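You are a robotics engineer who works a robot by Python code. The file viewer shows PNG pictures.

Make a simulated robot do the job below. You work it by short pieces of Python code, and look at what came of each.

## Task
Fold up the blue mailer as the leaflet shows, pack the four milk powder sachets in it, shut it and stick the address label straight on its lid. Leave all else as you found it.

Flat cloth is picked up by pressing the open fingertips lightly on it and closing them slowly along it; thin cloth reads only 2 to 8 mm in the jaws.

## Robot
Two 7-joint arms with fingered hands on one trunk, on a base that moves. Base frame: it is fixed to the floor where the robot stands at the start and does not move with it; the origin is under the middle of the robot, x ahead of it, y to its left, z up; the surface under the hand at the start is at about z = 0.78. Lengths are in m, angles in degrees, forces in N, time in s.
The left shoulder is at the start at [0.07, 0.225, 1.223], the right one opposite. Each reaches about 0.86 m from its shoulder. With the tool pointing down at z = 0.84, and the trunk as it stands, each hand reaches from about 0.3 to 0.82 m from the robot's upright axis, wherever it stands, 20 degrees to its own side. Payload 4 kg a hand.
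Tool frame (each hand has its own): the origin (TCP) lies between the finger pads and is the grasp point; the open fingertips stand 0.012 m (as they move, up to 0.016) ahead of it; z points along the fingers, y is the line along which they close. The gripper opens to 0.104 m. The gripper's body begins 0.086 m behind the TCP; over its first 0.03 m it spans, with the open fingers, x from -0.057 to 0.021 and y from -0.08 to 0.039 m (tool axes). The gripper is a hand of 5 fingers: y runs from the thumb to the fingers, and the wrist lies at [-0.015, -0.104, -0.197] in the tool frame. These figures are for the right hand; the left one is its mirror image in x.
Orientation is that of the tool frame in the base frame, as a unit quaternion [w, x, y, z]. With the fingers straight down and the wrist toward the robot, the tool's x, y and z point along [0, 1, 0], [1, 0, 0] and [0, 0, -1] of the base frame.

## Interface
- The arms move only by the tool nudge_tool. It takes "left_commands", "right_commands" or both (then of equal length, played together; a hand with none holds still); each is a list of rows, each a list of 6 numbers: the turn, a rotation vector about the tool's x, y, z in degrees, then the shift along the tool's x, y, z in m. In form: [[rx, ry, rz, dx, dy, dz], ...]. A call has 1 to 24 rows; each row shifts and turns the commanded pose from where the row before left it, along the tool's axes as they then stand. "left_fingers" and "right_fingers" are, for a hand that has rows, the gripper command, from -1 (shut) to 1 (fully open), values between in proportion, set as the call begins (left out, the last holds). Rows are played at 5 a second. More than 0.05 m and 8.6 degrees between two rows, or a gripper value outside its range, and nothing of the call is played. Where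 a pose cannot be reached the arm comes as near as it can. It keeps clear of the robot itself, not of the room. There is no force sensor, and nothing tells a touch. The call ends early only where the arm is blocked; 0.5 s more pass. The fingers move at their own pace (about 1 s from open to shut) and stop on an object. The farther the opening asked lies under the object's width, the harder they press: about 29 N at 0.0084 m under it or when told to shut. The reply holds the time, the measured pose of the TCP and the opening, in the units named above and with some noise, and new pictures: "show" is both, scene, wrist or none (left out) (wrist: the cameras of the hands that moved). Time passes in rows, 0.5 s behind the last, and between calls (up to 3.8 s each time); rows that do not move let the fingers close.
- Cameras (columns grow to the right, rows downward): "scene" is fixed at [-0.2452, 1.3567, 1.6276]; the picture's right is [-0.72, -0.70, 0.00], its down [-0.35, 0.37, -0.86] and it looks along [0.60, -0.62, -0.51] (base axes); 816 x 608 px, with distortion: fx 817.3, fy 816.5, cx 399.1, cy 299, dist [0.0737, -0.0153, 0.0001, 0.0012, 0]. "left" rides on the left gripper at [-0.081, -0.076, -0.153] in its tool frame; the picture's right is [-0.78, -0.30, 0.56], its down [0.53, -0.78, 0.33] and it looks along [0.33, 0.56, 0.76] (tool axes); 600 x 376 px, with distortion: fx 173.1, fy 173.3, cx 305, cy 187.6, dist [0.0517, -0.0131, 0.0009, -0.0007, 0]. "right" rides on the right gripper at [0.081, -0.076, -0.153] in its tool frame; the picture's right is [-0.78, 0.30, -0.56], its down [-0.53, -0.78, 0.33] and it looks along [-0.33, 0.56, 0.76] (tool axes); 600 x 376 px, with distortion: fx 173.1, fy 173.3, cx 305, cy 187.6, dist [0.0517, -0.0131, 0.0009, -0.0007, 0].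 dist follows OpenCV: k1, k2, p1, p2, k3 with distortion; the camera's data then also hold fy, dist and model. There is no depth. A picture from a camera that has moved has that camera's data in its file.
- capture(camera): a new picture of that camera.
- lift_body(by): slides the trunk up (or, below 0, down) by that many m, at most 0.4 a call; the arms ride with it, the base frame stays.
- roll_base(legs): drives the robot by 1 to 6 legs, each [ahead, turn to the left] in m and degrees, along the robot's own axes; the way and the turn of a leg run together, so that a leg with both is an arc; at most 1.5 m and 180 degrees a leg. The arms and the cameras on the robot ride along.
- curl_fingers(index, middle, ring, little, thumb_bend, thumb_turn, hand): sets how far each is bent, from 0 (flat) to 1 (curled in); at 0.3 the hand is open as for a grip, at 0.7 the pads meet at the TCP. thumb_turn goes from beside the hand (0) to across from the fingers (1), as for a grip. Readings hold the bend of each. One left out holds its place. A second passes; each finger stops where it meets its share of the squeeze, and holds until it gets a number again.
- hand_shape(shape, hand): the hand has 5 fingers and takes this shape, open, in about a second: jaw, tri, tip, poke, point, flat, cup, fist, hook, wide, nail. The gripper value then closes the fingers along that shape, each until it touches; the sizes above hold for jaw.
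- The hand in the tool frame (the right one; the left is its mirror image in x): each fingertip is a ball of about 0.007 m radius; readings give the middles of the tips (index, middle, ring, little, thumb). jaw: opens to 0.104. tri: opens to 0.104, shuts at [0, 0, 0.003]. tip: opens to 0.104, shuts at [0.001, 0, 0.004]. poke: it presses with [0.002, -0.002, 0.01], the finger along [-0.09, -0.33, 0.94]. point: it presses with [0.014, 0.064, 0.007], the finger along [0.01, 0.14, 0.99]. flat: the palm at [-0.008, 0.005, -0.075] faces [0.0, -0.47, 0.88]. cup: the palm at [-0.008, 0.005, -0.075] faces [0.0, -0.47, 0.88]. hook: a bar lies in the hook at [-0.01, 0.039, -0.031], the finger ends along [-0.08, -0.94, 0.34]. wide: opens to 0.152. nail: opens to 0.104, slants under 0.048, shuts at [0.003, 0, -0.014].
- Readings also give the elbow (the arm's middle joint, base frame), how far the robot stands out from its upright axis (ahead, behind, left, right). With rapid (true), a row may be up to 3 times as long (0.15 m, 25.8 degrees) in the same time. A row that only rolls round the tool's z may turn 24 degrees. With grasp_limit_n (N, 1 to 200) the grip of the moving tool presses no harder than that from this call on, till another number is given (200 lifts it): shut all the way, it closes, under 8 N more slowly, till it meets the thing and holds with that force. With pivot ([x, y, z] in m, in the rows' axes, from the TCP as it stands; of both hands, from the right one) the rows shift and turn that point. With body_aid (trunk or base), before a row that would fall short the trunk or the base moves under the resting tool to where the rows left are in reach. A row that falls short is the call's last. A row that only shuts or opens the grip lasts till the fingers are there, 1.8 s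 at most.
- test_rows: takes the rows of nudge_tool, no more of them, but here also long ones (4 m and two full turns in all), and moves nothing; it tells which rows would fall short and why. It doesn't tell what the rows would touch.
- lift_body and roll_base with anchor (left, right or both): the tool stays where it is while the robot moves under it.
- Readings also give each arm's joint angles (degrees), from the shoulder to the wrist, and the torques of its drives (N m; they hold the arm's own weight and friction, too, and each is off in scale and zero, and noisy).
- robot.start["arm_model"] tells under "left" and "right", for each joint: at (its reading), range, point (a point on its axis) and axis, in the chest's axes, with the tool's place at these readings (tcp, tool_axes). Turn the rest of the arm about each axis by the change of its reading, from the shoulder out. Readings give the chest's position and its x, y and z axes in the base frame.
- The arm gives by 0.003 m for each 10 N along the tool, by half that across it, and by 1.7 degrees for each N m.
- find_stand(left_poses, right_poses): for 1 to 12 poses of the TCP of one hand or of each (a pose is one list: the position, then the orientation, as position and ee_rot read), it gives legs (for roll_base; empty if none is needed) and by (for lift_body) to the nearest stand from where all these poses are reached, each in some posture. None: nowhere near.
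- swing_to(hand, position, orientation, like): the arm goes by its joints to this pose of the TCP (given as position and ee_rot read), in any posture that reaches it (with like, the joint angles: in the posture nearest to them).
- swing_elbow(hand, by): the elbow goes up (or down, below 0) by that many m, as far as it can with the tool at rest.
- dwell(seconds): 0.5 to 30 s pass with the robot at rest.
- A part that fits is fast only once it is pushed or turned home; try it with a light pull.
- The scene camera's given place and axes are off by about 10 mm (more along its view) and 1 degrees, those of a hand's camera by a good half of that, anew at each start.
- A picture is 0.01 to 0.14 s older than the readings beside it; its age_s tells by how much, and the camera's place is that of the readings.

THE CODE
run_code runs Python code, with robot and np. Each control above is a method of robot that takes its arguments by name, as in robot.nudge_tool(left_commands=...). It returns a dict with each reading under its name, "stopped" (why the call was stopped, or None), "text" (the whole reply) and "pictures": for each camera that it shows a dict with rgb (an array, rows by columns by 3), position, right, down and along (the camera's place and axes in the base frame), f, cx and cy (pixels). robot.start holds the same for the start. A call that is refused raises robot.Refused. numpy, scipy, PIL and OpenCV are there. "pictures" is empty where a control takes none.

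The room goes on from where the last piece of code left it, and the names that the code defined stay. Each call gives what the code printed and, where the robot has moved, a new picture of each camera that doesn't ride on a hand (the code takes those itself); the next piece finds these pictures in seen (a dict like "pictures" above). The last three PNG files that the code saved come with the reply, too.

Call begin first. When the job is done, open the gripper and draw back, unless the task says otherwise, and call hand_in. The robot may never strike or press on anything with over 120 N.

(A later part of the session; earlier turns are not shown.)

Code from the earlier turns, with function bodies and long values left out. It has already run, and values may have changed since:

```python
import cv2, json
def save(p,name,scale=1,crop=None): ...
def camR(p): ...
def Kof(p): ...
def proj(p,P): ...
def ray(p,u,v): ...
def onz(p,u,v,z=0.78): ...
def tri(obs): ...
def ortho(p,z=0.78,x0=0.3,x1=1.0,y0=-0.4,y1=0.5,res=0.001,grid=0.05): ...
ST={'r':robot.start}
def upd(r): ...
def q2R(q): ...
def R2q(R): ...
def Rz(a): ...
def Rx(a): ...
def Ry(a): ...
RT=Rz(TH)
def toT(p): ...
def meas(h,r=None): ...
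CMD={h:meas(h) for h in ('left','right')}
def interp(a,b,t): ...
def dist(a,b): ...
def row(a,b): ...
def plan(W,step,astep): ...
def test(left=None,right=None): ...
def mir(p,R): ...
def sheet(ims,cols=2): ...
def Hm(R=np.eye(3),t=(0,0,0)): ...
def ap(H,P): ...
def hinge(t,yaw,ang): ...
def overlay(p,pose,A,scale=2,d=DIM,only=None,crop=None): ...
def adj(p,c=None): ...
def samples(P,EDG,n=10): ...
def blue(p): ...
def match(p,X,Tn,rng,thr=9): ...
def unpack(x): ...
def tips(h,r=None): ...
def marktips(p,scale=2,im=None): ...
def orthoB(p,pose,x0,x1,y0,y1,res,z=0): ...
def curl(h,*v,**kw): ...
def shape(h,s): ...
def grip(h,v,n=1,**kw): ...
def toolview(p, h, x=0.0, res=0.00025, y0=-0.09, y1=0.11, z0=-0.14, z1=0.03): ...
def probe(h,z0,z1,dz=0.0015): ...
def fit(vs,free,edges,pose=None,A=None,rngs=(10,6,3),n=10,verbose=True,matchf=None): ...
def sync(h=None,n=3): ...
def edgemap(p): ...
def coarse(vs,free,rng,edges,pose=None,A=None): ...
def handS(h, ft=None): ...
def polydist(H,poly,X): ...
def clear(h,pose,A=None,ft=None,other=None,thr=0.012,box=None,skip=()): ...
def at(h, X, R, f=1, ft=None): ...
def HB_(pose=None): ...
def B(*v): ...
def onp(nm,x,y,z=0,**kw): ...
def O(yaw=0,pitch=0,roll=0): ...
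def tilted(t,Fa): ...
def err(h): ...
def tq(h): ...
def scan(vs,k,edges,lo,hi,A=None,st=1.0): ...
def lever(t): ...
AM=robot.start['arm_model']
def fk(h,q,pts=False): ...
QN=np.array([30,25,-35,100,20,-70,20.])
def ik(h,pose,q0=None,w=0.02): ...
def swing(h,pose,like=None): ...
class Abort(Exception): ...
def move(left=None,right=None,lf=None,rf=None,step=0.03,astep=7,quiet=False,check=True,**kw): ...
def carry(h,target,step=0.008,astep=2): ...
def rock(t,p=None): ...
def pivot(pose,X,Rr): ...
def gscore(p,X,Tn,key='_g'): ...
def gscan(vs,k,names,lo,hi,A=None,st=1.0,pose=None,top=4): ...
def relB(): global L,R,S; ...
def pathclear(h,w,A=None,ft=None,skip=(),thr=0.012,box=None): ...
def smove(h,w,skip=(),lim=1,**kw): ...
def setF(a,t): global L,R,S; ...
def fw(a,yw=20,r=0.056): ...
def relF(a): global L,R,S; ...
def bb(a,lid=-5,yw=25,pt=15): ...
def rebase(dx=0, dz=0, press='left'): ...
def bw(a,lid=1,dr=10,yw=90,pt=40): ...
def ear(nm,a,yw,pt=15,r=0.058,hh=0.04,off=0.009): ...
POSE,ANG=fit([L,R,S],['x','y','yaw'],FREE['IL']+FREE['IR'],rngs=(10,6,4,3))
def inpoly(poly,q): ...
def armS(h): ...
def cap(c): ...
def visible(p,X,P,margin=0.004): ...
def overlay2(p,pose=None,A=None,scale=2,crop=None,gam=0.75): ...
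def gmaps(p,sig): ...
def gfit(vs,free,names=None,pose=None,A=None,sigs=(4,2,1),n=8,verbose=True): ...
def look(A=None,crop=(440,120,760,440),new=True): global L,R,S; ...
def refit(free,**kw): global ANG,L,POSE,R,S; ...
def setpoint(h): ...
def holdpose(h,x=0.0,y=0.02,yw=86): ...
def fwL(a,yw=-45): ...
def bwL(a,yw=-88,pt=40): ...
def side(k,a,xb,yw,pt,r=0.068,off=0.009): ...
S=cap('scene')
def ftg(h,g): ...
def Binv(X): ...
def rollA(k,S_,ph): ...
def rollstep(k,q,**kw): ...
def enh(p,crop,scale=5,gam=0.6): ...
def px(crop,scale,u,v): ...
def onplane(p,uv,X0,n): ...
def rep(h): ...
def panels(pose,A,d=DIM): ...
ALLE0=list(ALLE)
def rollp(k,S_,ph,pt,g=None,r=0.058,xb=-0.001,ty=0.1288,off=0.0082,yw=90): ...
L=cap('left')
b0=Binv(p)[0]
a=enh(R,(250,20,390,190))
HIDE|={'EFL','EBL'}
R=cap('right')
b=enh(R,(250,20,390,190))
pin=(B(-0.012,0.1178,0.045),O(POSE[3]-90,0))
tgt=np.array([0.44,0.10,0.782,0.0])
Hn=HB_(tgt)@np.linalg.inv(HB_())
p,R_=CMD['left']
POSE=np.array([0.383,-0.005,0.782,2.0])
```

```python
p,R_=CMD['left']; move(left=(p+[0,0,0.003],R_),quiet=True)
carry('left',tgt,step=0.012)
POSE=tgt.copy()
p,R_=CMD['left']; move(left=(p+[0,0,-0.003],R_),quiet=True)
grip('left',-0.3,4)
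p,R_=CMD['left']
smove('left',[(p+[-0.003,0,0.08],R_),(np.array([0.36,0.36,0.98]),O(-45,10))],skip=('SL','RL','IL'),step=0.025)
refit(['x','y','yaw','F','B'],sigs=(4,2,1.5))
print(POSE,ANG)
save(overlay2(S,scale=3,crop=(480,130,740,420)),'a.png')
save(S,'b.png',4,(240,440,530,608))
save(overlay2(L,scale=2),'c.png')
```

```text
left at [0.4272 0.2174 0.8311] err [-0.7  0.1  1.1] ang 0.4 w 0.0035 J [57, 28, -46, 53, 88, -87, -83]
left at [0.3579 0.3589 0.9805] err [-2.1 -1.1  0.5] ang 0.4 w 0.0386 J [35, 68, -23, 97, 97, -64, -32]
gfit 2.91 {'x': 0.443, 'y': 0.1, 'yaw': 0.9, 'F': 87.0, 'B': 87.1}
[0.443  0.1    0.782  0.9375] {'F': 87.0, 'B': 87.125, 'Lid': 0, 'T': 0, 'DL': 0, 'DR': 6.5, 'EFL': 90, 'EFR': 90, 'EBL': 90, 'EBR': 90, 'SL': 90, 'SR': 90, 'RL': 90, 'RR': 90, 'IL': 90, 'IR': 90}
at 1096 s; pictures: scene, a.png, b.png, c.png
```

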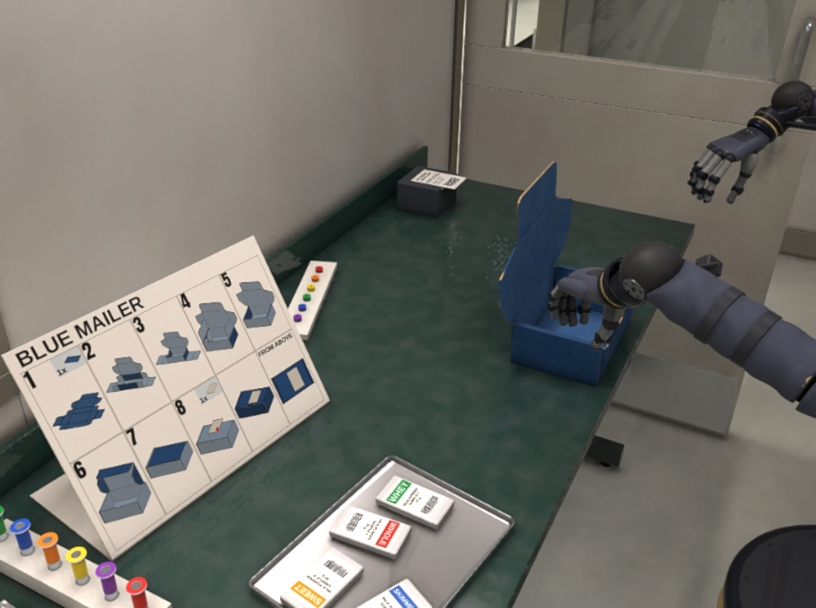

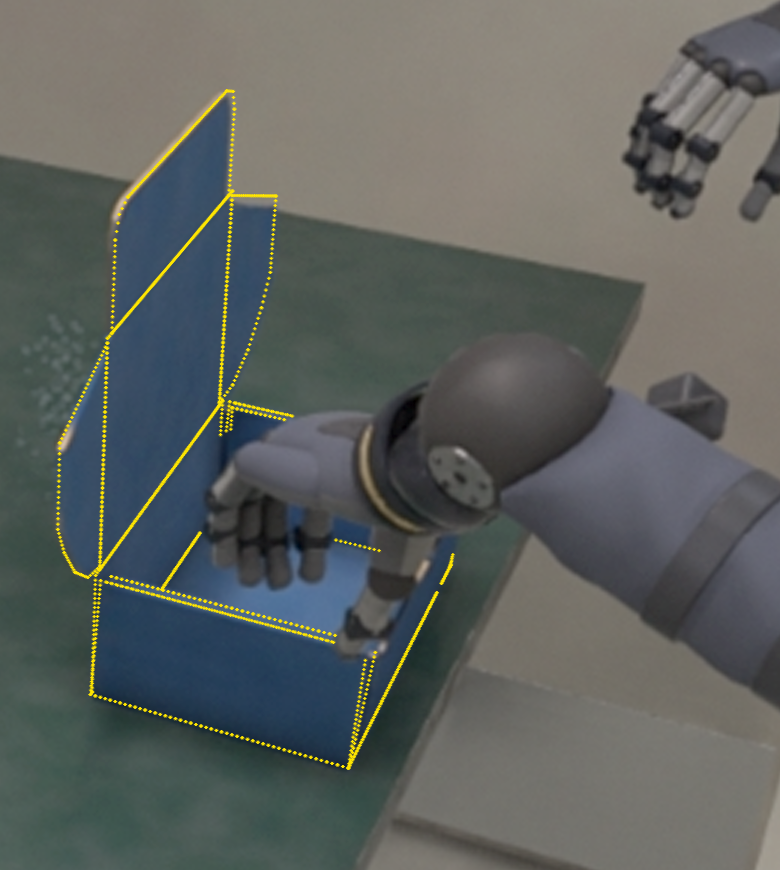

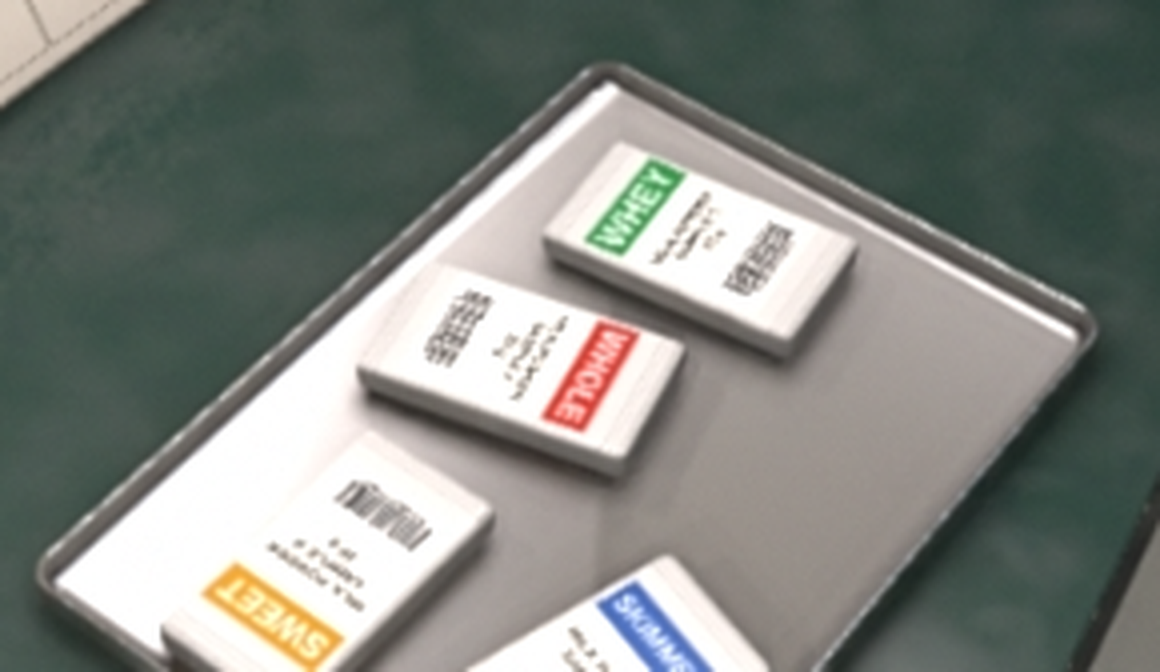

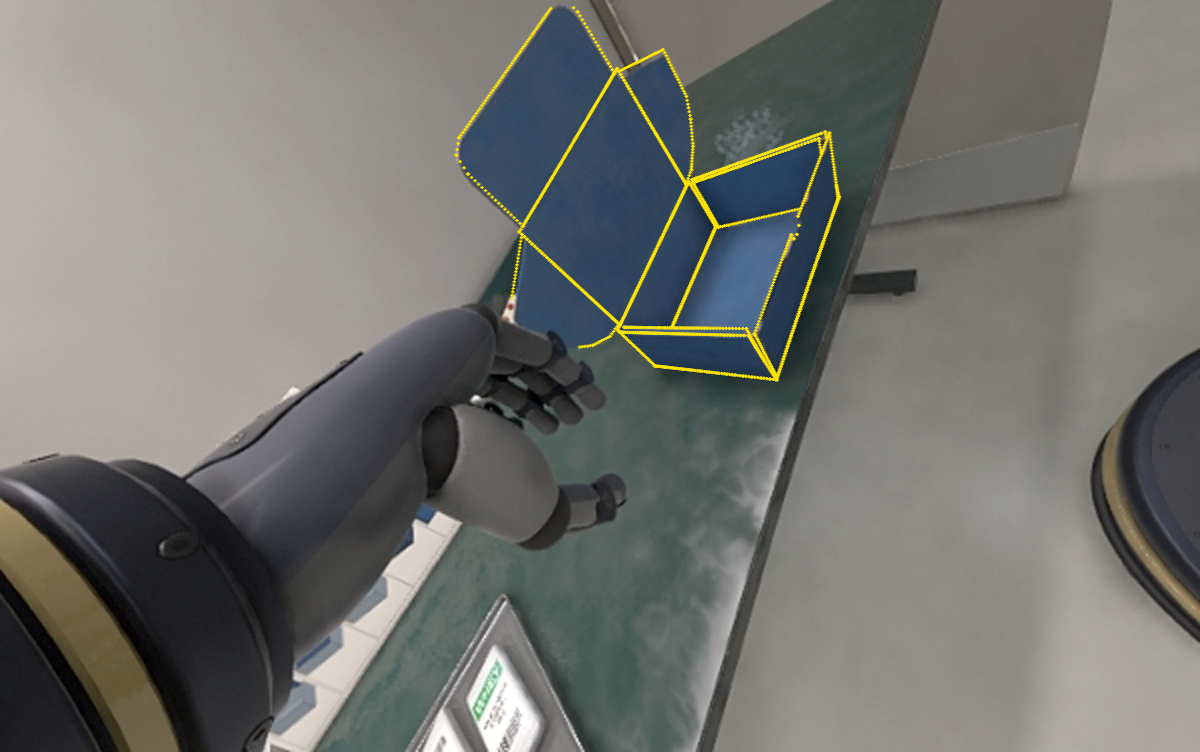

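```python
c=(240,440,530,608)
SC={'WHEY':[(620,142),(857,240),(785,338),(543,238)],'WHOLE':[(432,265),(687,343),(620,455),(360,370)],'SWEET':[(372,432),(494,510),(160,625)],'SKIM':[(665,553),(470,668),(768,668)],'tray':[(605,62),(1097,325),(36,575)]}
for k,v in SC.items():
    X=np.array([onz(S,*px(c,4,u,w_),0.793) for u,w_ in v]); print(k,np.round(X[:,:2],3).tolist(),np.round([np.linalg.norm(X[i]-X[(i+1)%len(X)]) for i in range(len(X))],4),np.round(X.mean(0),4),[round(float(np.degrees(np.arctan2(*(X[(i+1)%len(X)]-X[i])[[1,0]])))) for i in range(len(X))])
```

```text
WHEY [[0.558, 0.584], [0.461, 0.587], [0.464, 0.641], [0.559, 0.639]] [0.0968 0.0531 0.0955 0.055 ] [0.5102 0.6128 0.793 ] [178, 87, -1, -91]
WHOLE [[0.587, 0.669], [0.492, 0.658], [0.489, 0.711], [0.584, 0.721]] [0.0956 0.0531 0.0948 0.0523] [0.538  0.6897 0.793 ] [-174, 93, 6, -86]
SWEET [[0.566, 0.741], [0.515, 0.75], [0.584, 0.836]] [0.0522 0.1105 0.0964] [0.5548 0.7759 0.793 ] [170, 51, -101]
SKIM [[0.458, 0.739], [0.491, 0.805], [0.411, 0.762]] [0.0736 0.091  0.0527] [0.4535 0.7686 0.793 ] [64, -152, -26]
tray [[0.583, 0.549], [0.372, 0.584], [0.629, 0.839]] [0.2135 0.3615 0.2934] [0.528  0.6575 0.793 ] [170, 45, -99]
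at 1096 s; pictures: none, as the robot has not moved
```

```python
def chest():
    c=RT.T@np.array(ST['r']['chest position']); ax=RT.T@np.array(ST['r']['chest axes'])[0]; return np.r_[c,np.degrees(np.arctan2(ax[1],ax[0]))]
def ikat(h,pose,st):
    c=chest(); Hn=Hm(Rz(c[3]),c[:3])@np.linalg.inv(Hm(Rz(st[3]),st[:3]))
    q,e=ik(h,(ap(Hn,pose[0])[0],Hn[:3,:3]@pose[1])); return np.round(q).astype(int).tolist(),round(e,1)
print(chest(),AM['left']['range'],QN)
SA={'WHEY':(0.510,0.613,-91),'WHOLE':(0.538,0.690,-84),'SWEET':(0.5495,0.793,-11),'SKIM':(0.4555,0.794,-26)}
PS=[(np.array([v[0],v[1],0.795]),O(v[2],0)) for v in SA.values()]+[(B(0,0.045,0.015),O(-89,0)),(B(0,-0.027,0.015),O(-89,0)),(B(0,-0.027,0.13),O(-89,0))]
for st in [(-0.05,0.35,1.18,0),(-0.05,0.42,1.16,0),(-0.02,0.40,1.16,-8),(-0.02,0.35,1.16,0)]:
    print(st)
    for p in PS: print('  ',ikat('left',p,st))
```

```text
[-0.1826 -0.0014  1.1786  0.2753] [[-66.0, 170.0], [-23.0, 147.0], [-147.0, 147.0], [2.0, 144.0], [-164.0, 164.0], [-115.0, 115.0], [-172.0, 172.0]] [ 30.  25. -35. 100.  20. -70.  20.]
(-0.05, 0.35, 1.18, 0)
   ([40, 32, -25, 66, 77, -91, -82], 0.0)
   ([46, 34, -24, 50, 77, -91, -89], 0.0)
   ([27, 48, -19, 75, 58, -57, -12], 0.0)
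   ([6, 57, -5, 89, 73, -57, -28], 0.0)
   ([43, -15, -46, 60, 46, -72, -43], 0.0)
   ([66, -20, -89, 41, 89, -46, -36], 2.9)
   ([67, -20, -65, 51, 69, -66, -28], 0.1)
(-0.05, 0.42, 1.16, 0)
   ([41, 27, -28, 73, 74, -91, -72], 0.0)
   ([44, 31, -25, 62, 76, -90, -77], 0.0)
   ([27, 45, -21, 86, 49, -62, 1], 0.0)
   ([7, 55, -9, 101, 64, -60, -14], 0.0)
   ([65, -20, -80, 43, 81, -52, -35], 0.2)
   ([65, -20, -90, 47, 81, -33, -26], 35.2)
   ([80, -20, -90, 52, 92, -41, -21], 27.0)
(-0.02, 0.4, 1.16, -8)
   ([26, 44, -21, 88, 83, -86, -67], 0.0)
   ([28, 48, -17, 78, 86, -86, -73], 0.0)
   ([2, 53, 2, 96, 54, -60, 0], 0.0)
   ([-10, 33, 31, 108, 56, -80, -31], 0.0)
   ([41, -11, -47, 70, 42, -74, -31], 0.0)
   ([53, -20, -58, 49, 51, -62, -29], 0.0)
   ([61, -20, -53, 59, 52, -74, -21], 0.0)
(-0.02, 0.35, 1.16, 0)
   ([36, 36, -24, 77, 80, -92, -76], 0.0)
   ([40, 39, -22, 64, 80, -92, -82], 0.0)
   ([21, 53, -16, 84, 60, -58, -7], 0.0)
   ([-1, 47, 13, 97, 65, -71, -31], 0.0)
   ([42, -12, -52, 71, 47, -74, -34], 0.1)
   ([53, -20, -64, 52, 58, -62, -31], 0.0)
   ([62, -20, -59, 61, 59, -74, -22], 0.0)
at 1096 s; pictures: none, as the robot has not moved
```

```python
st=(-0.03,0.29,1.16,0)
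for p in PS: print('  ',ikat('left',p,st))
move(right=(np.array([0.12,-0.36,0.98]),O(20,10)),step=0.035)
upd(robot.lift_body(by=0.2)); sync()
def drive(x,y,hd):
    c=chest(); a=np.degrees(np.arctan2(y-c[1],x-c[0])); d=float(np.hypot(y-c[1],x-c[0]))
    t=(a-c[3]+180)%360-180
    if abs(t)>95: t=(t+360)%360-180; d=-d
    legs=[[0,float(t)],[d,0],[0,float(hd-c[3]-t)]]; print(legs)
    r=upd(robot.roll_base(legs=legs)); sync(); print(chest(),r['text'][:200] if not r['text'].startswith('time') else '')
print(meas('left')[0],meas('right')[0])
drive(st[0],st[1],st[3])
print(meas('left')[0],meas('right')[0])
```

```text
([38, 39, -22, 68, 81, -95, -84], 0.0)
   ([47, 39, -22, 49, 79, -95, -93], 0.0)
   ([26, 54, -15, 72, 67, -58, -20], 0.0)
   ([3, 52, 11, 85, 73, -69, -40], 0.0)
   ([39, -5, -47, 79, 49, -79, -37], 0.0)
   ([44, -14, -51, 65, 47, -73, -36], 0.0)
   ([52, -16, -46, 73, 49, -86, -28], 0.0)
Traceback (most recent call last):
  File "code110", line 3, in <module>
    move(right=(np.array([0.12,-0.36,0.98]),O(20,10)),step=0.035)
    ~~~~^^^^^^^^^^^^^^^^^^^^^^^^^^^^^^^^^^^^^^^^^^^^^^^^^^^^^^^^^
  File "code40", line 12, in move
    if 'every row is in reach' not in t: raise Abort(t[:500])
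                                         ^^^^^^^^^^^^^^^^^^^^
Abort: right hand would fall short: row 6, 7 (row 6: joint 4 at its end (1 is at the shoulder); short by 0.01 m and 2.0 degrees; the last pose is in reach with the trunk moved by -0.1 m; with body_aid the robot looks for a place from which the rows are in reach)
right fingertips at the last pose, as now bent (base frame): [[0.24, -0.287, 0.982], [0.25, -0.301, 0.982], [0.26, -0.315, 0.986], [0.268, -0.326, 0.998], [0.185, -0.334, 0.97]]
at 1096 s; pictures: scene
```

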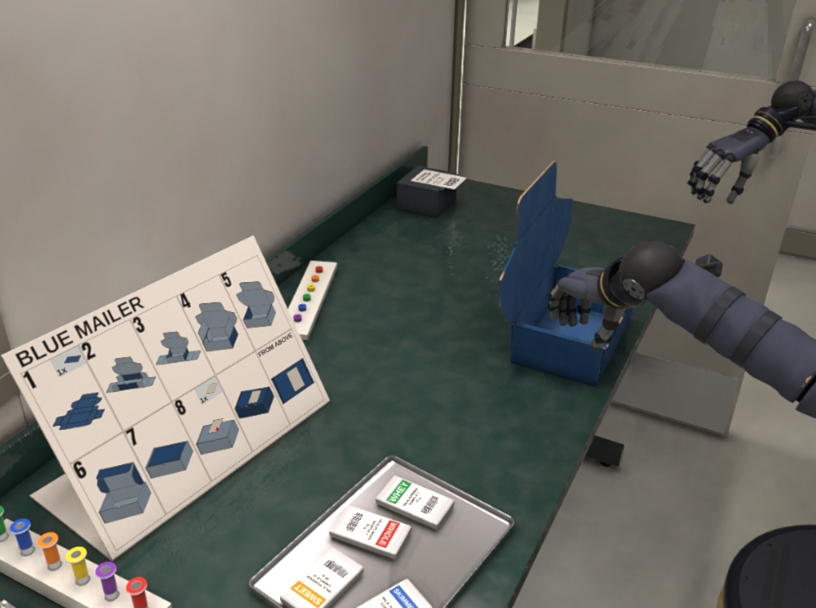

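```python
move(right=(np.array([0.19,-0.47,0.95]),O(15,15)),step=0.035)
upd(robot.lift_body(by=0.23)); sync()
def drive(x,y,hd):
    c=chest(); a=np.degrees(np.arctan2(y-c[1],x-c[0])); d=float(np.hypot(y-c[1],x-c[0]))
    t=(a-c[3]+180)%360-180
    if abs(t)>95: t=(t+360)%360-180; d=-d
    legs=[[0,float(t)],[d,0],[0,float(hd-c[3]-t)]]; print(legs)
    r=upd(robot.roll_base(legs=legs)); sync(); print(chest(),r['text'][:200] if not r['text'].startswith('time') else '')
print(meas('left')[0],meas('right')[0],ST['r']['left_elbow'],ST['r']['right_elbow'])
drive(-0.03,0.30,0)
print(meas('left')[0],meas('right')[0])
```

```text
right at [ 0.1892 -0.4703  0.9486] err [-0.8 -0.3 -1.4] ang 0.2 w 0.0575 J [-35, 44, 55, 122, 82, -67, -23]
[0.3583 0.3606 1.2094] [ 0.1909 -0.4707  1.1785] [-0.1674, 0.4993, 1.3123] [-0.0953, -0.5159, 1.2181]
[[0, 62.86537858057321], [0.33858486786306946, 0], [0, -63.140632415209275]]
[-0.0271  0.2978  1.4079 -2.132 ] 
[0.5297 0.6365 1.2098] [ 0.3273 -0.1875  1.1777]
at 1113 s; pictures: scene
```

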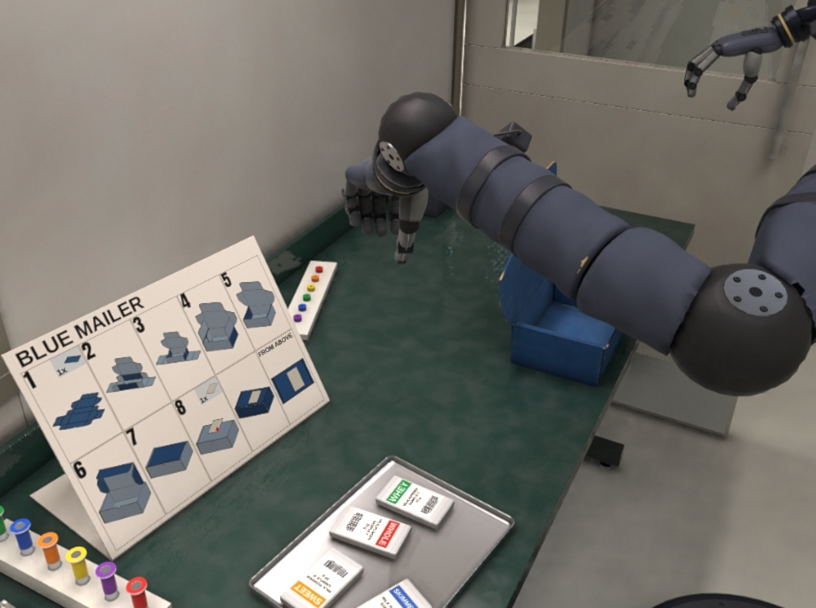

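```python
upd(robot.lift_body(by=-0.245)); sync()
move(left=(np.array([0.50,0.66,0.90]),O(-80,0)),lf=0.25,step=0.03)
L=cap('left'); S=cap('scene')
SA={'WHEY':[0.510,0.613,-1],'WHOLE':[0.538,0.690,6],'SWEET':[0.5495,0.793,79],'SKIM':[0.4555,0.794,64]}
def rect(v,z=0.793,a=0.048,b=0.0265):
    return np.array([v[0],v[1],z])+np.array([[a,b,0],[-a,b,0],[-a,-b,0],[a,-b,0]])@Rz(v[2]).T
def topv(p,x0,x1,y0,y1,z,res=0.0004,polys=(),gam=0.8):
    xs=np.arange(x1,x0,-res); ys=np.arange(y1,y0,-res); X,Y=np.meshgrid(xs,ys,indexing='ij')
    uv=proj(p,np.stack([X.ravel(),Y.ravel(),np.full(X.size,z)],1)).reshape(X.shape+(2,)).astype(np.float32)
    im=cv2.remap(p['rgb'],uv[...,0],uv[...,1],cv2.INTER_CUBIC); im=np.clip(255*(im/255.)**gam,0,255).astype(np.uint8)
    for P in polys:
        q=np.stack([(y1-P[:,1])/res,(x1-P[:,0])/res],1); cv2.polylines(im,[np.round(q*8).astype(np.int32)],True,(255,0,255),1,cv2.LINE_AA,3)
    return im
pl=[rect(v) for v in SA.values()]
save(topv(L,0.36,0.64,0.54,0.88,0.793,polys=pl),'a.png'); save(topv(S,0.36,0.64,0.54,0.88,0.793,polys=pl),'b.png'); save(L,'c.png',2)
```

```text
left at [0.5003 0.6582 0.8991] err [ 0.3 -1.8 -0.9] ang 0.1 w 0.0635 J [42, 60, -31, 81, 101, -87, -68]
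at 1120 s; pictures: scene, a.png, b.png, c.png
```

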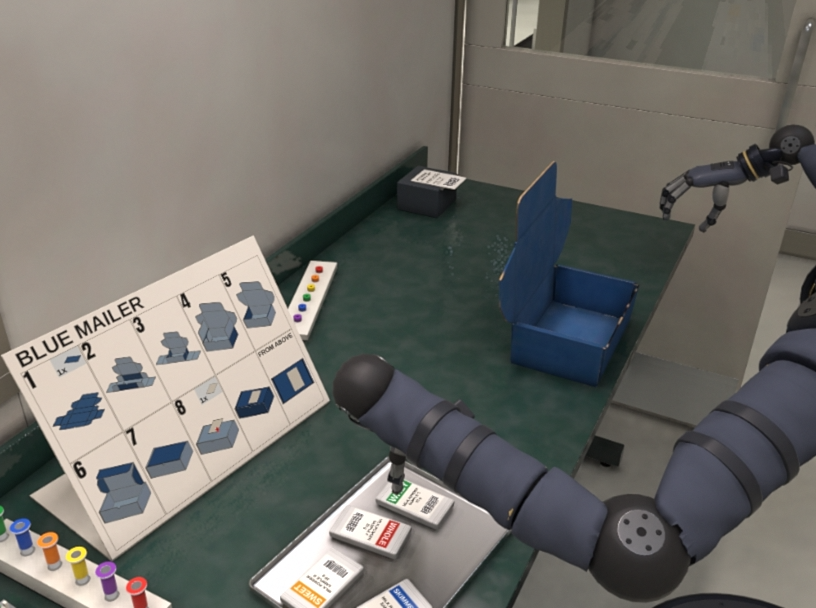

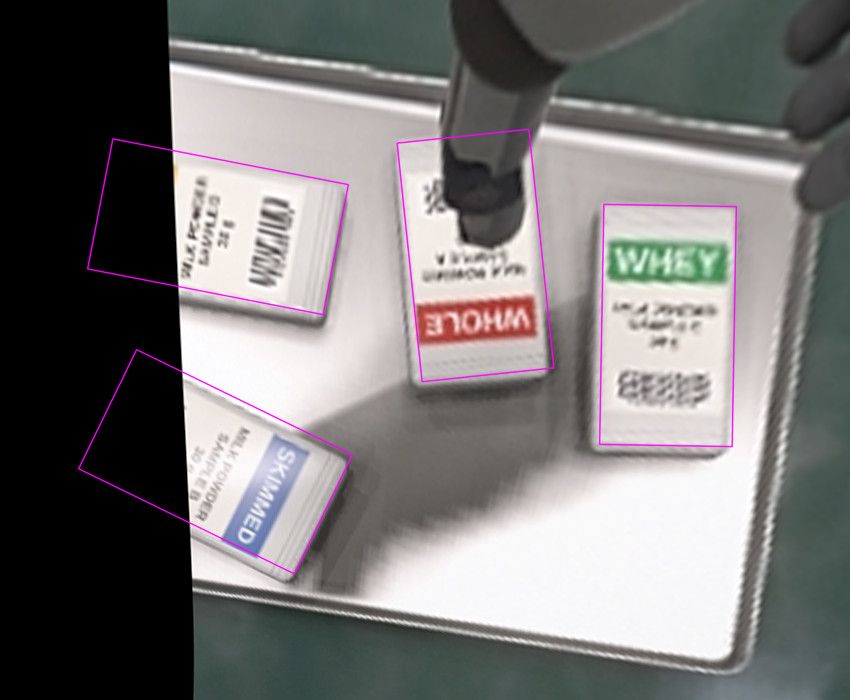

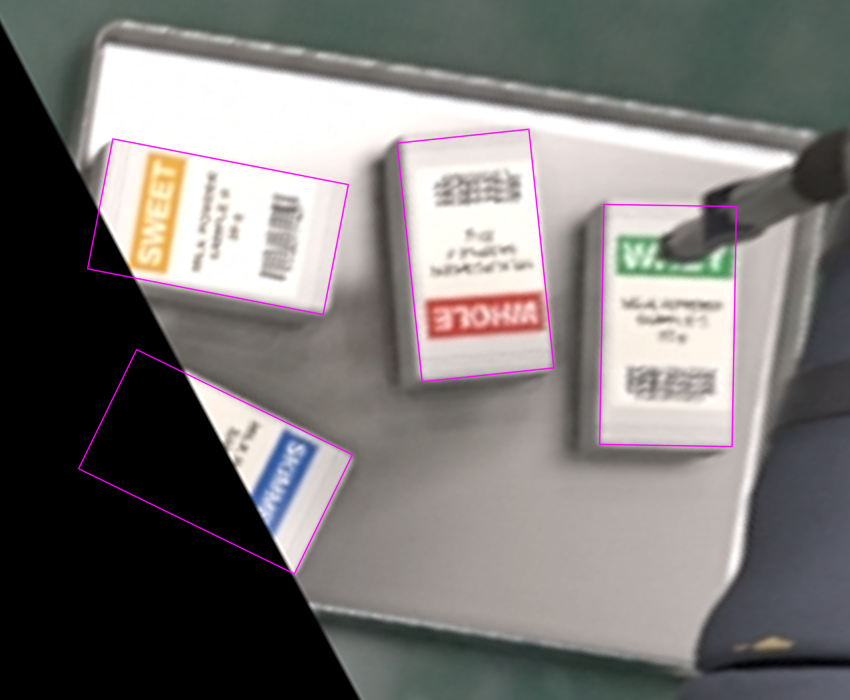

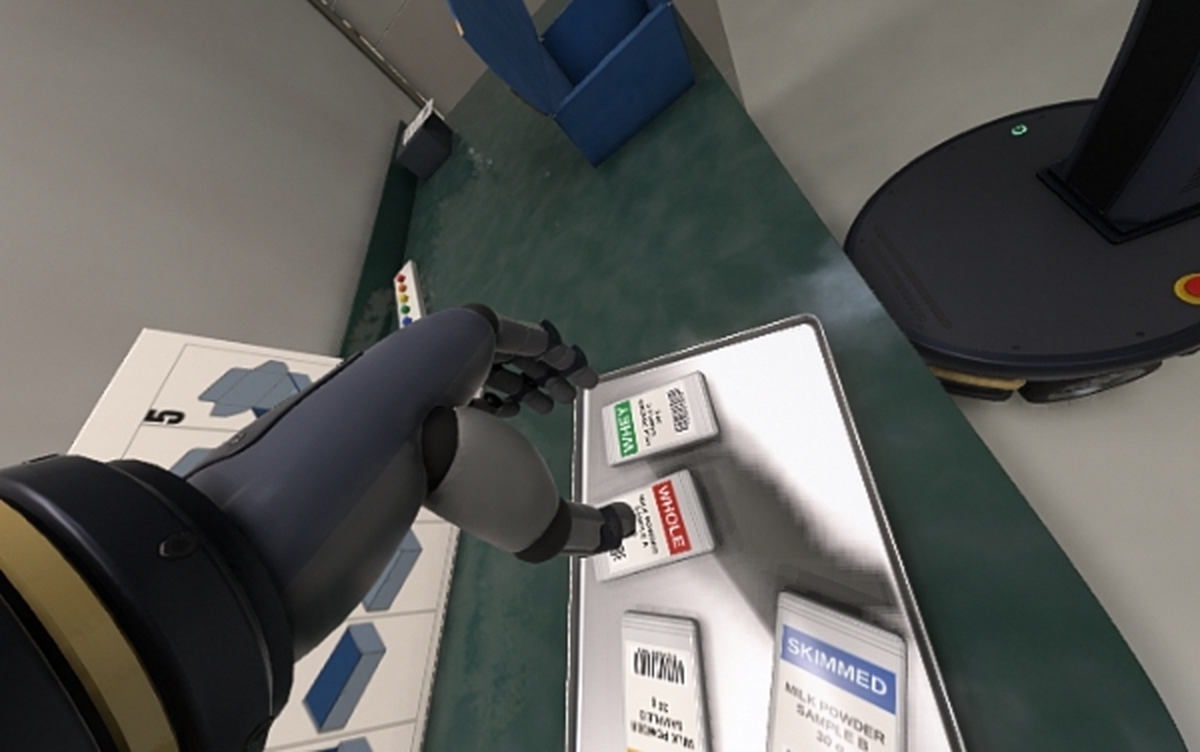

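```python
SA={'WHEY':[0.507,0.617,-1],'WHOLE':[0.535,0.693,6],'SWEET':[0.547,0.7955,79],'SKIM':[0.454,0.796,64]}
def sp(k,z): v=SA[k]; return (np.array([v[0],v[1],z]),O(v[2]-90,0))
move(left=sp('WHEY',0.83),lf=0.17,step=0.025)
L=cap('left'); save(topv(L,0.42,0.60,0.54,0.74,0.796,res=0.0003,polys=[rect(v,0.796) for v in SA.values()]),'a.png')
print(np.round(tips('left'),4))
save(L,'c.png',2)
```

```text
left at [0.507  0.6167 0.829 ] err [-0.  -0.3 -1. ] ang 0.6 w 0.06 J [42, 51, -36, 75, 96, -88, -79]
[[0.5003 0.5795 0.8255]
 [0.5176 0.5791 0.8246]
 [0.5329 0.5781 0.8281]
 [0.548  0.5761 0.8411]
 [0.5068 0.6549 0.8264]]
at 1121 s; pictures: scene, a.png, c.png
```

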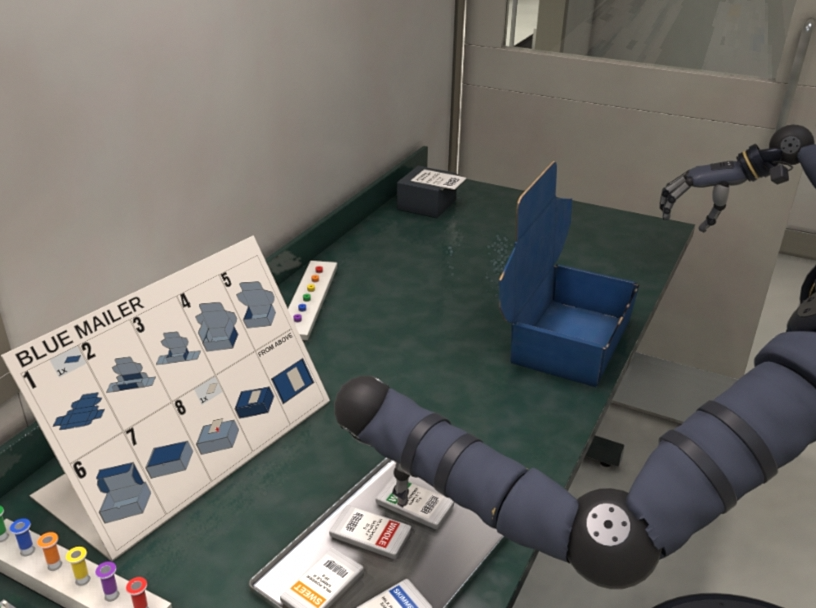

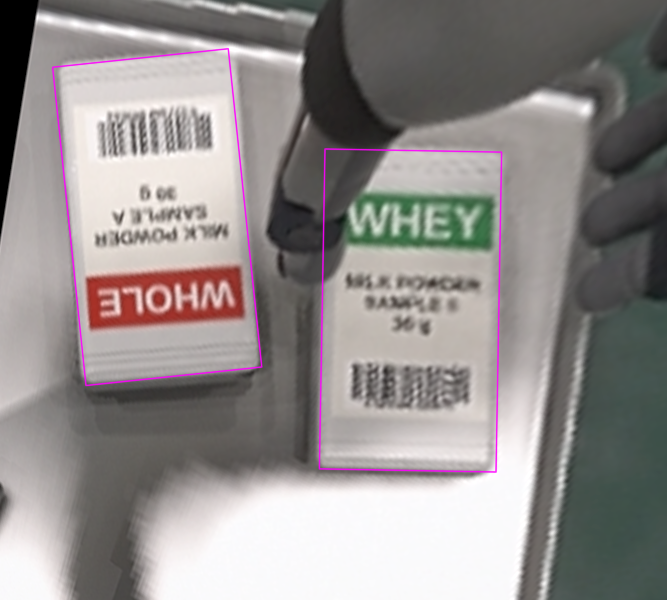

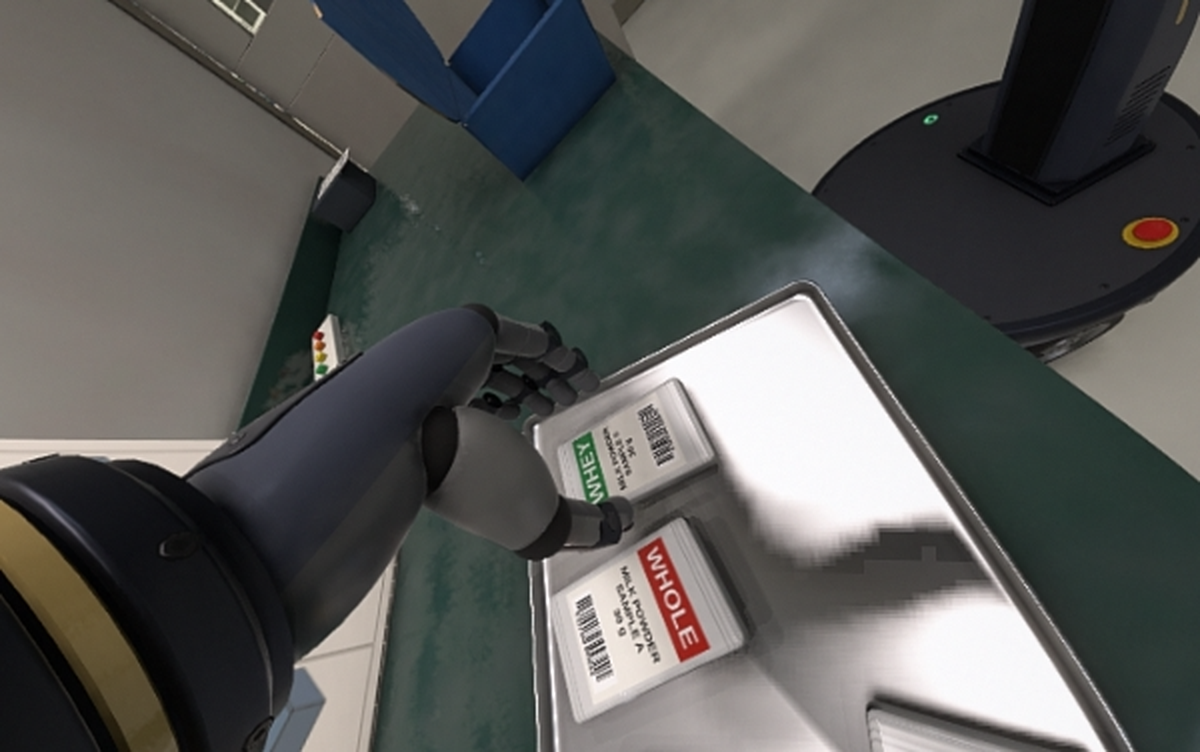

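```python
def ez(h): return np.round((meas(h)[0]-CMD[h][0])*1000,1)
for z in (0.803,0.797,0.794,0.792):
    move(left=sp('WHEY',z),step=0.01,quiet=True); print(z,ez('left'),tq('left'))
L=cap('left'); a=enh(L,(240,160,400,340),4,0.8)
save(a,'a.png')
```

```text
0.803 [ 0.5 -0.8 -0.1] [12.5   7.22  6.66  3.07  0.62  0.12 -0.02]
0.797 [ 0.7 -1.3  0.4] [12.68  7.32  6.78  3.39  0.63  0.08  0.05]
0.794 [ 1.1 -2.   2.1] [10.96  6.51  5.58  2.52  0.37  0.06 -0.02]
0.792 [ 1.  -2.   4.1] [10.11  7.17  4.81  2.45 -0.01 -0.13 -0.05]
at 1124 s; pictures: scene, a.png
```

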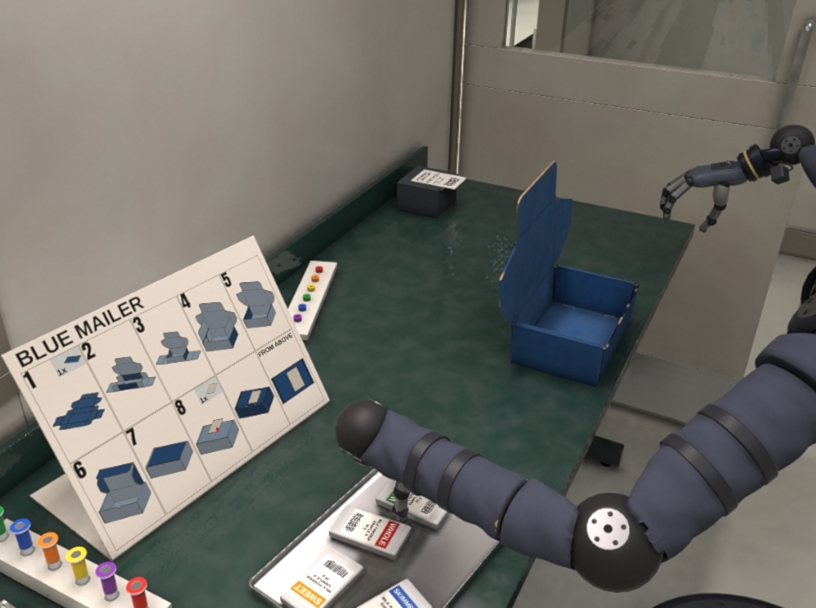

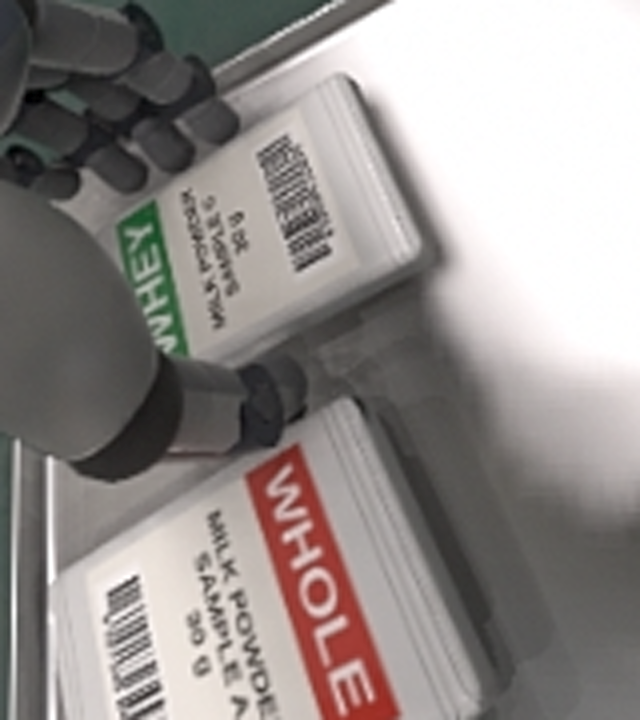

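```python
move(left=sp('WHEY',0.7962),step=0.01,quiet=True)
grip('left',-1,6,grasp_limit_n=12); print(ST['r']['left_width'],ST['r']['left_fingertips'])
move(left=sp('WHEY',0.812),step=0.006,quiet=True); print(ST['r']['left_width'])
move(left=sp('WHEY',0.85),step=0.015,quiet=True); print(ST['r']['left_width'])
L=cap('left'); save(enh(L,(240,140,400,340),4,0.8),'a.png')
```

```text
0.0502 [[-0.0054, 0.0317, 0.0038], [0.0117, 0.0326, 0.004], [0.0278, 0.0317, -0.0003], [0.0421, 0.0291, -0.0121], [-0.0012, -0.0325, 0.0029]]
0.0501
0.0501
at 1128 s; pictures: scene, a.png
```

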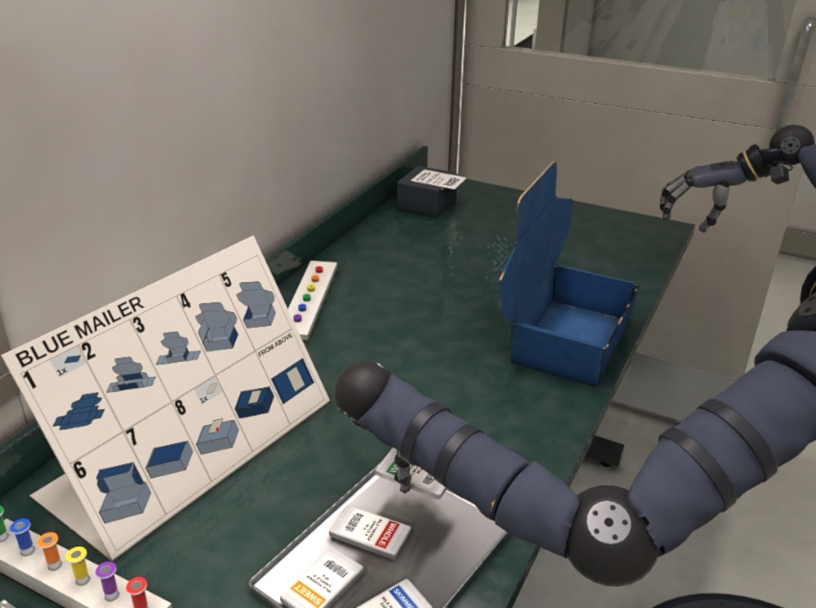

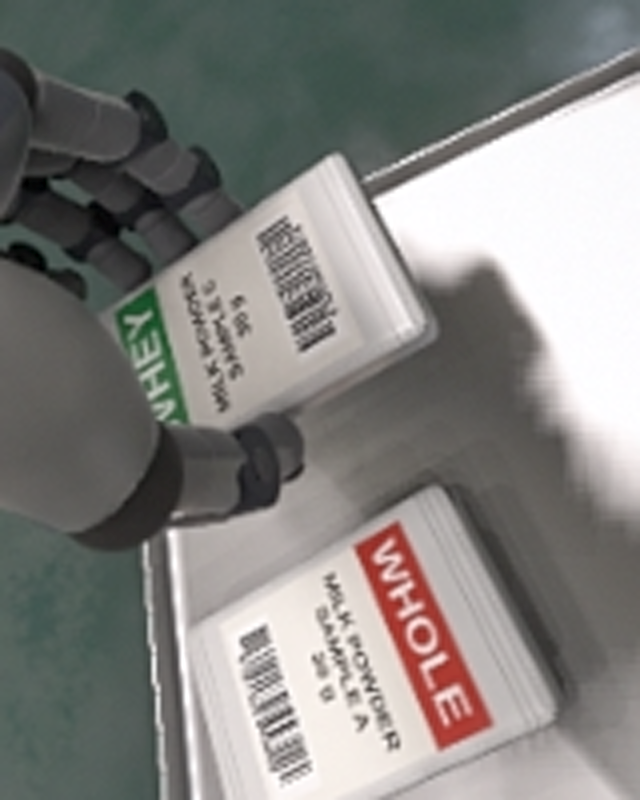

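```python
def plp(y,z,x=0.003): return (B(x,y,z-0.782),O(POSE[3]-90,0))
w=[sp('WHEY',0.91),(np.array([0.43,0.36,0.915]),O(-89,0)),plp(0.045,0.905,x=-0.003)]
smove('left',w,step=0.03)
refit(['x','y','yaw'],sigs=(3,1.5))
save(overlay2(L,scale=2),'c.png'); print(ST['r']['left_width'])
print(pathclear('left',[plp(0.045,0.796)],thr=0.02))
```

```text
left at [0.4383 0.146  0.9035] err [-1.   1.  -1.5] ang 0.5 w 0.0501 J [57, 4, -59, 89, 66, -77, -18]
gfit 2.99 {'x': 0.443, 'y': 0.1011, 'yaw': 1.4}
0.0501
{'RL': ('th1', 15, 0.8), 'IL': ('th1', 14, 1.0), 'Lid': ('lit1', 17, 1.0), 'bot': ('midT', 2, 1.0), 'table': ('midT', 5, 1.0), 'B': ('lit1', 19, 1.0)}
at 1132 s; pictures: scene, c.png
```

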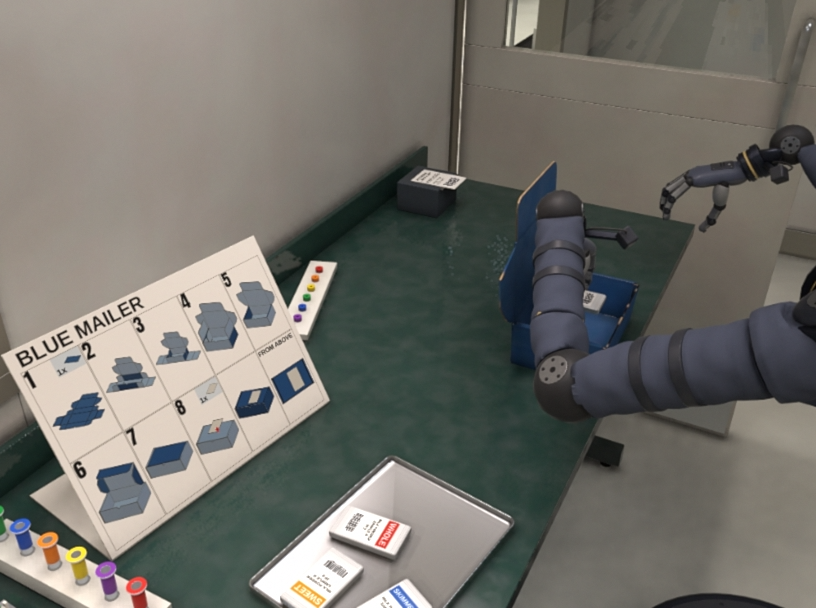

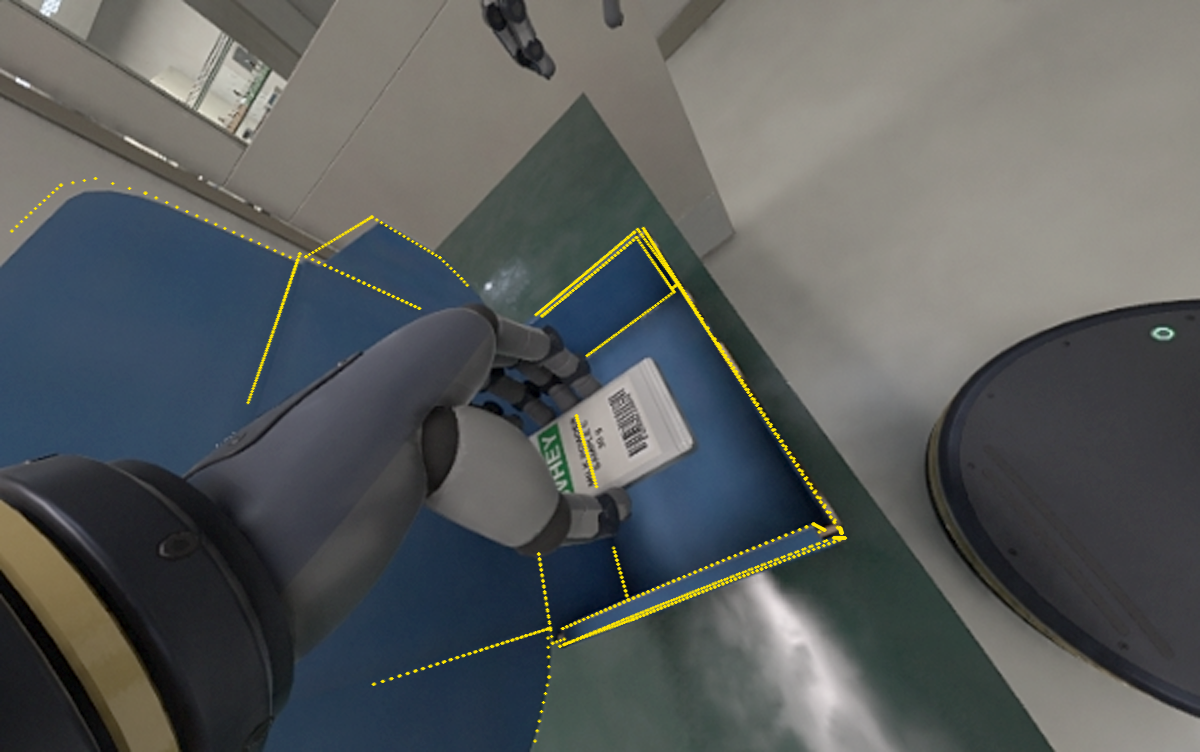

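```python
def put(y,z):
    smove('left',[plp(y,z+0.02)],skip=('bot','table'),step=0.02,quiet=True)
    move(left=plp(y,z),step=0.007,quiet=True); print('put',ez('left'),ST['r']['left_width'])
    grip('left',0.13,3)
    move(left=plp(y,z+0.02),step=0.01,quiet=True)
    smove('left',[plp(y,0.905,x=-0.005)],skip=('bot','table'),step=0.03,quiet=True)
put(0.045,0.7945)
L=cap('left'); save(overlay2(L,scale=2),'c.png')
smove('left',[(np.array([0.43,0.36,0.915]),O(-89,0)),sp('WHOLE',0.90)],step=0.035,quiet=True)
move(left=sp('WHOLE',0.83),lf=0.17,step=0.025)
L=cap('left'); save(topv(L,0.44,0.62,0.62,0.82,0.796,res=0.0003,polys=[rect(v,0.796) for v in SA.values()]),'a.png')
```

```text
put [-0.3  0.2  0.2] 0.0493
near {'IL': ('th2', 12, 0.0)}
left at [0.5358 0.6926 0.831 ] err [ 0.8 -0.4  1. ] ang 0.2 w 0.0605 J [48, 51, -36, 59, 96, -90, -87]
at 1144 s; pictures: scene, c.png, a.png
```

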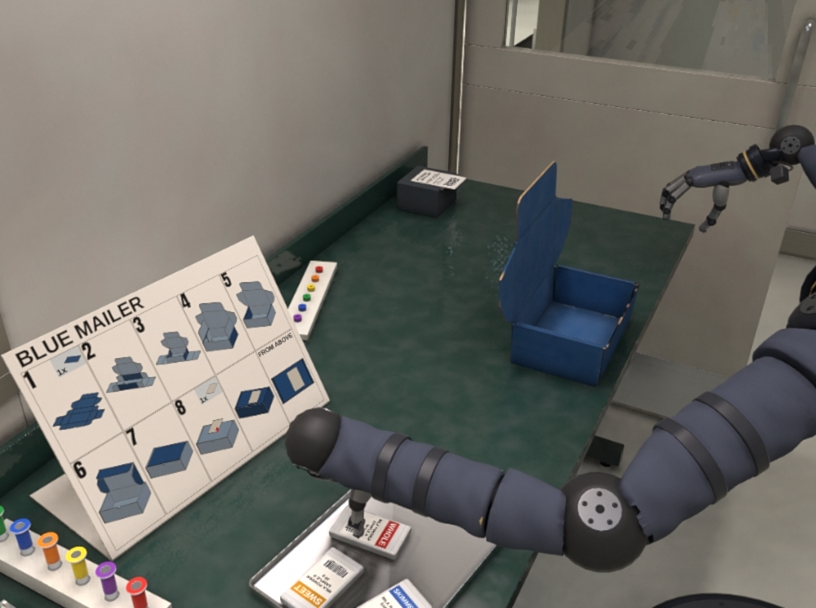

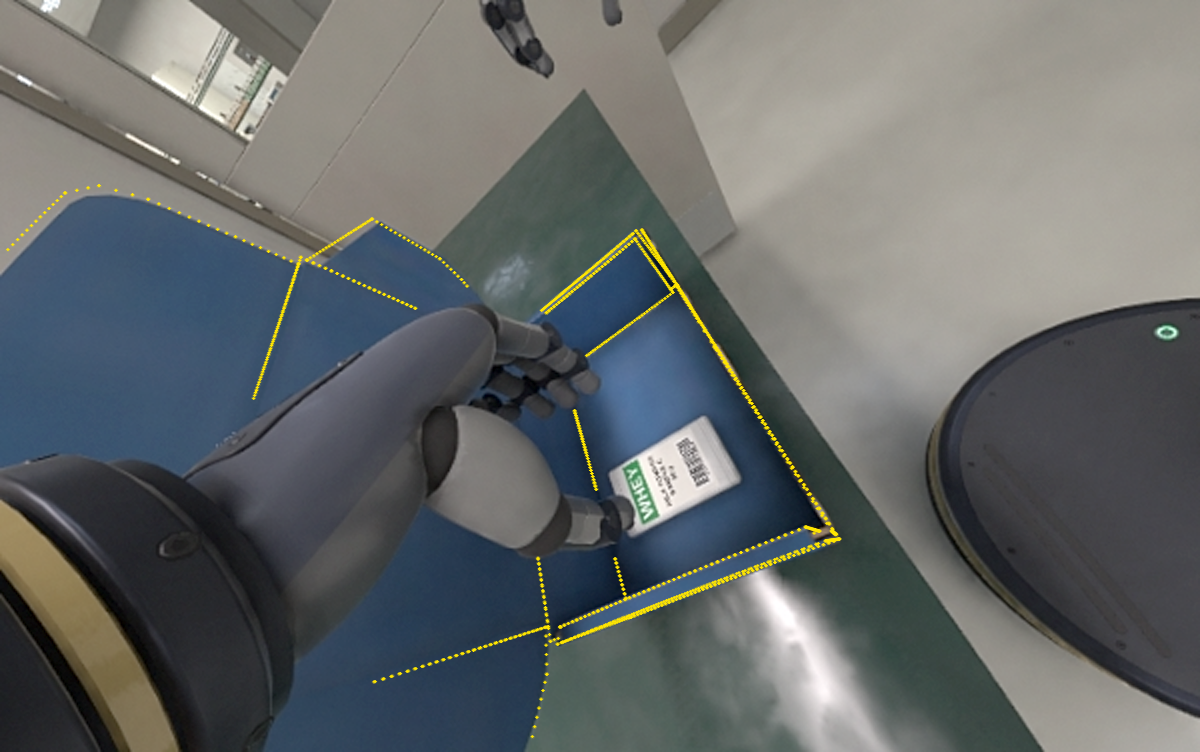

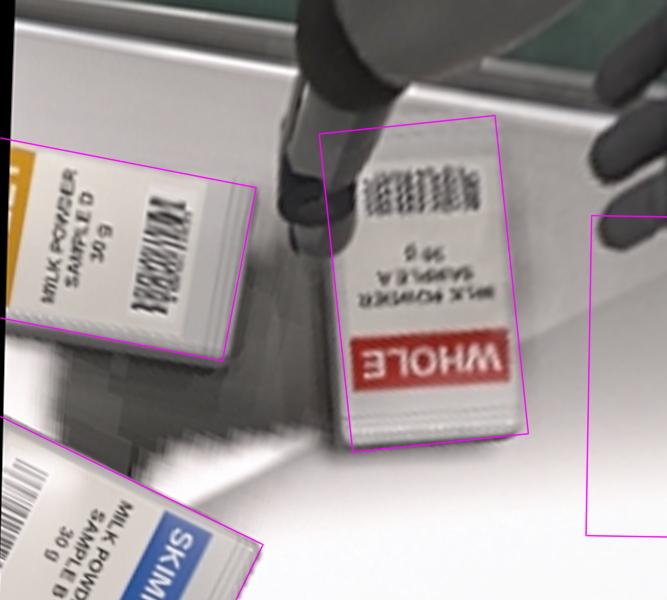

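```python
SA['WHOLE'][1]+=0.0015
def pick(k):
    move(left=sp(k,0.803),step=0.012,quiet=True)
    move(left=sp(k,0.7955),step=0.004,quiet=True); print('down',ez('left'))
    grip('left',-1,6,grasp_limit_n=12); w0=ST['r']['left_width']
    move(left=sp(k,0.812),step=0.006,quiet=True)
    move(left=sp(k,0.91),step=0.025,quiet=True); w1=ST['r']['left_width']; print(k,w0,w1)
    if not 0.046<w1<0.056: raise Abort('grasp')
pick('WHOLE')
smove('left',[(np.array([0.43,0.36,0.915]),O(-89,0)),plp(-0.028,0.905,x=-0.003)],step=0.03)
print(pathclear('left',[plp(-0.028,0.796)],thr=0.02),ST['r']['left_width'])
L=cap('left'); save(overlay2(L,scale=2),'c.png')
```

```text
down [-1.2 -0.5  0.1]
WHOLE 0.0491 0.0489
left at [0.4396 0.0731 0.9037] err [-1.1  0.  -1.3] ang 0.5 w 0.0491 J [65, -5, -68, 75, 68, -70, -16]
{'Lid': ('lit1', 17, 1.0), 'bot': ('midT', 2, 1.0), 'table': ('midT', 5, 1.0), 'B': ('lit1', 19, 1.0)} 0.0491
at 1155 s; pictures: scene, c.png
```

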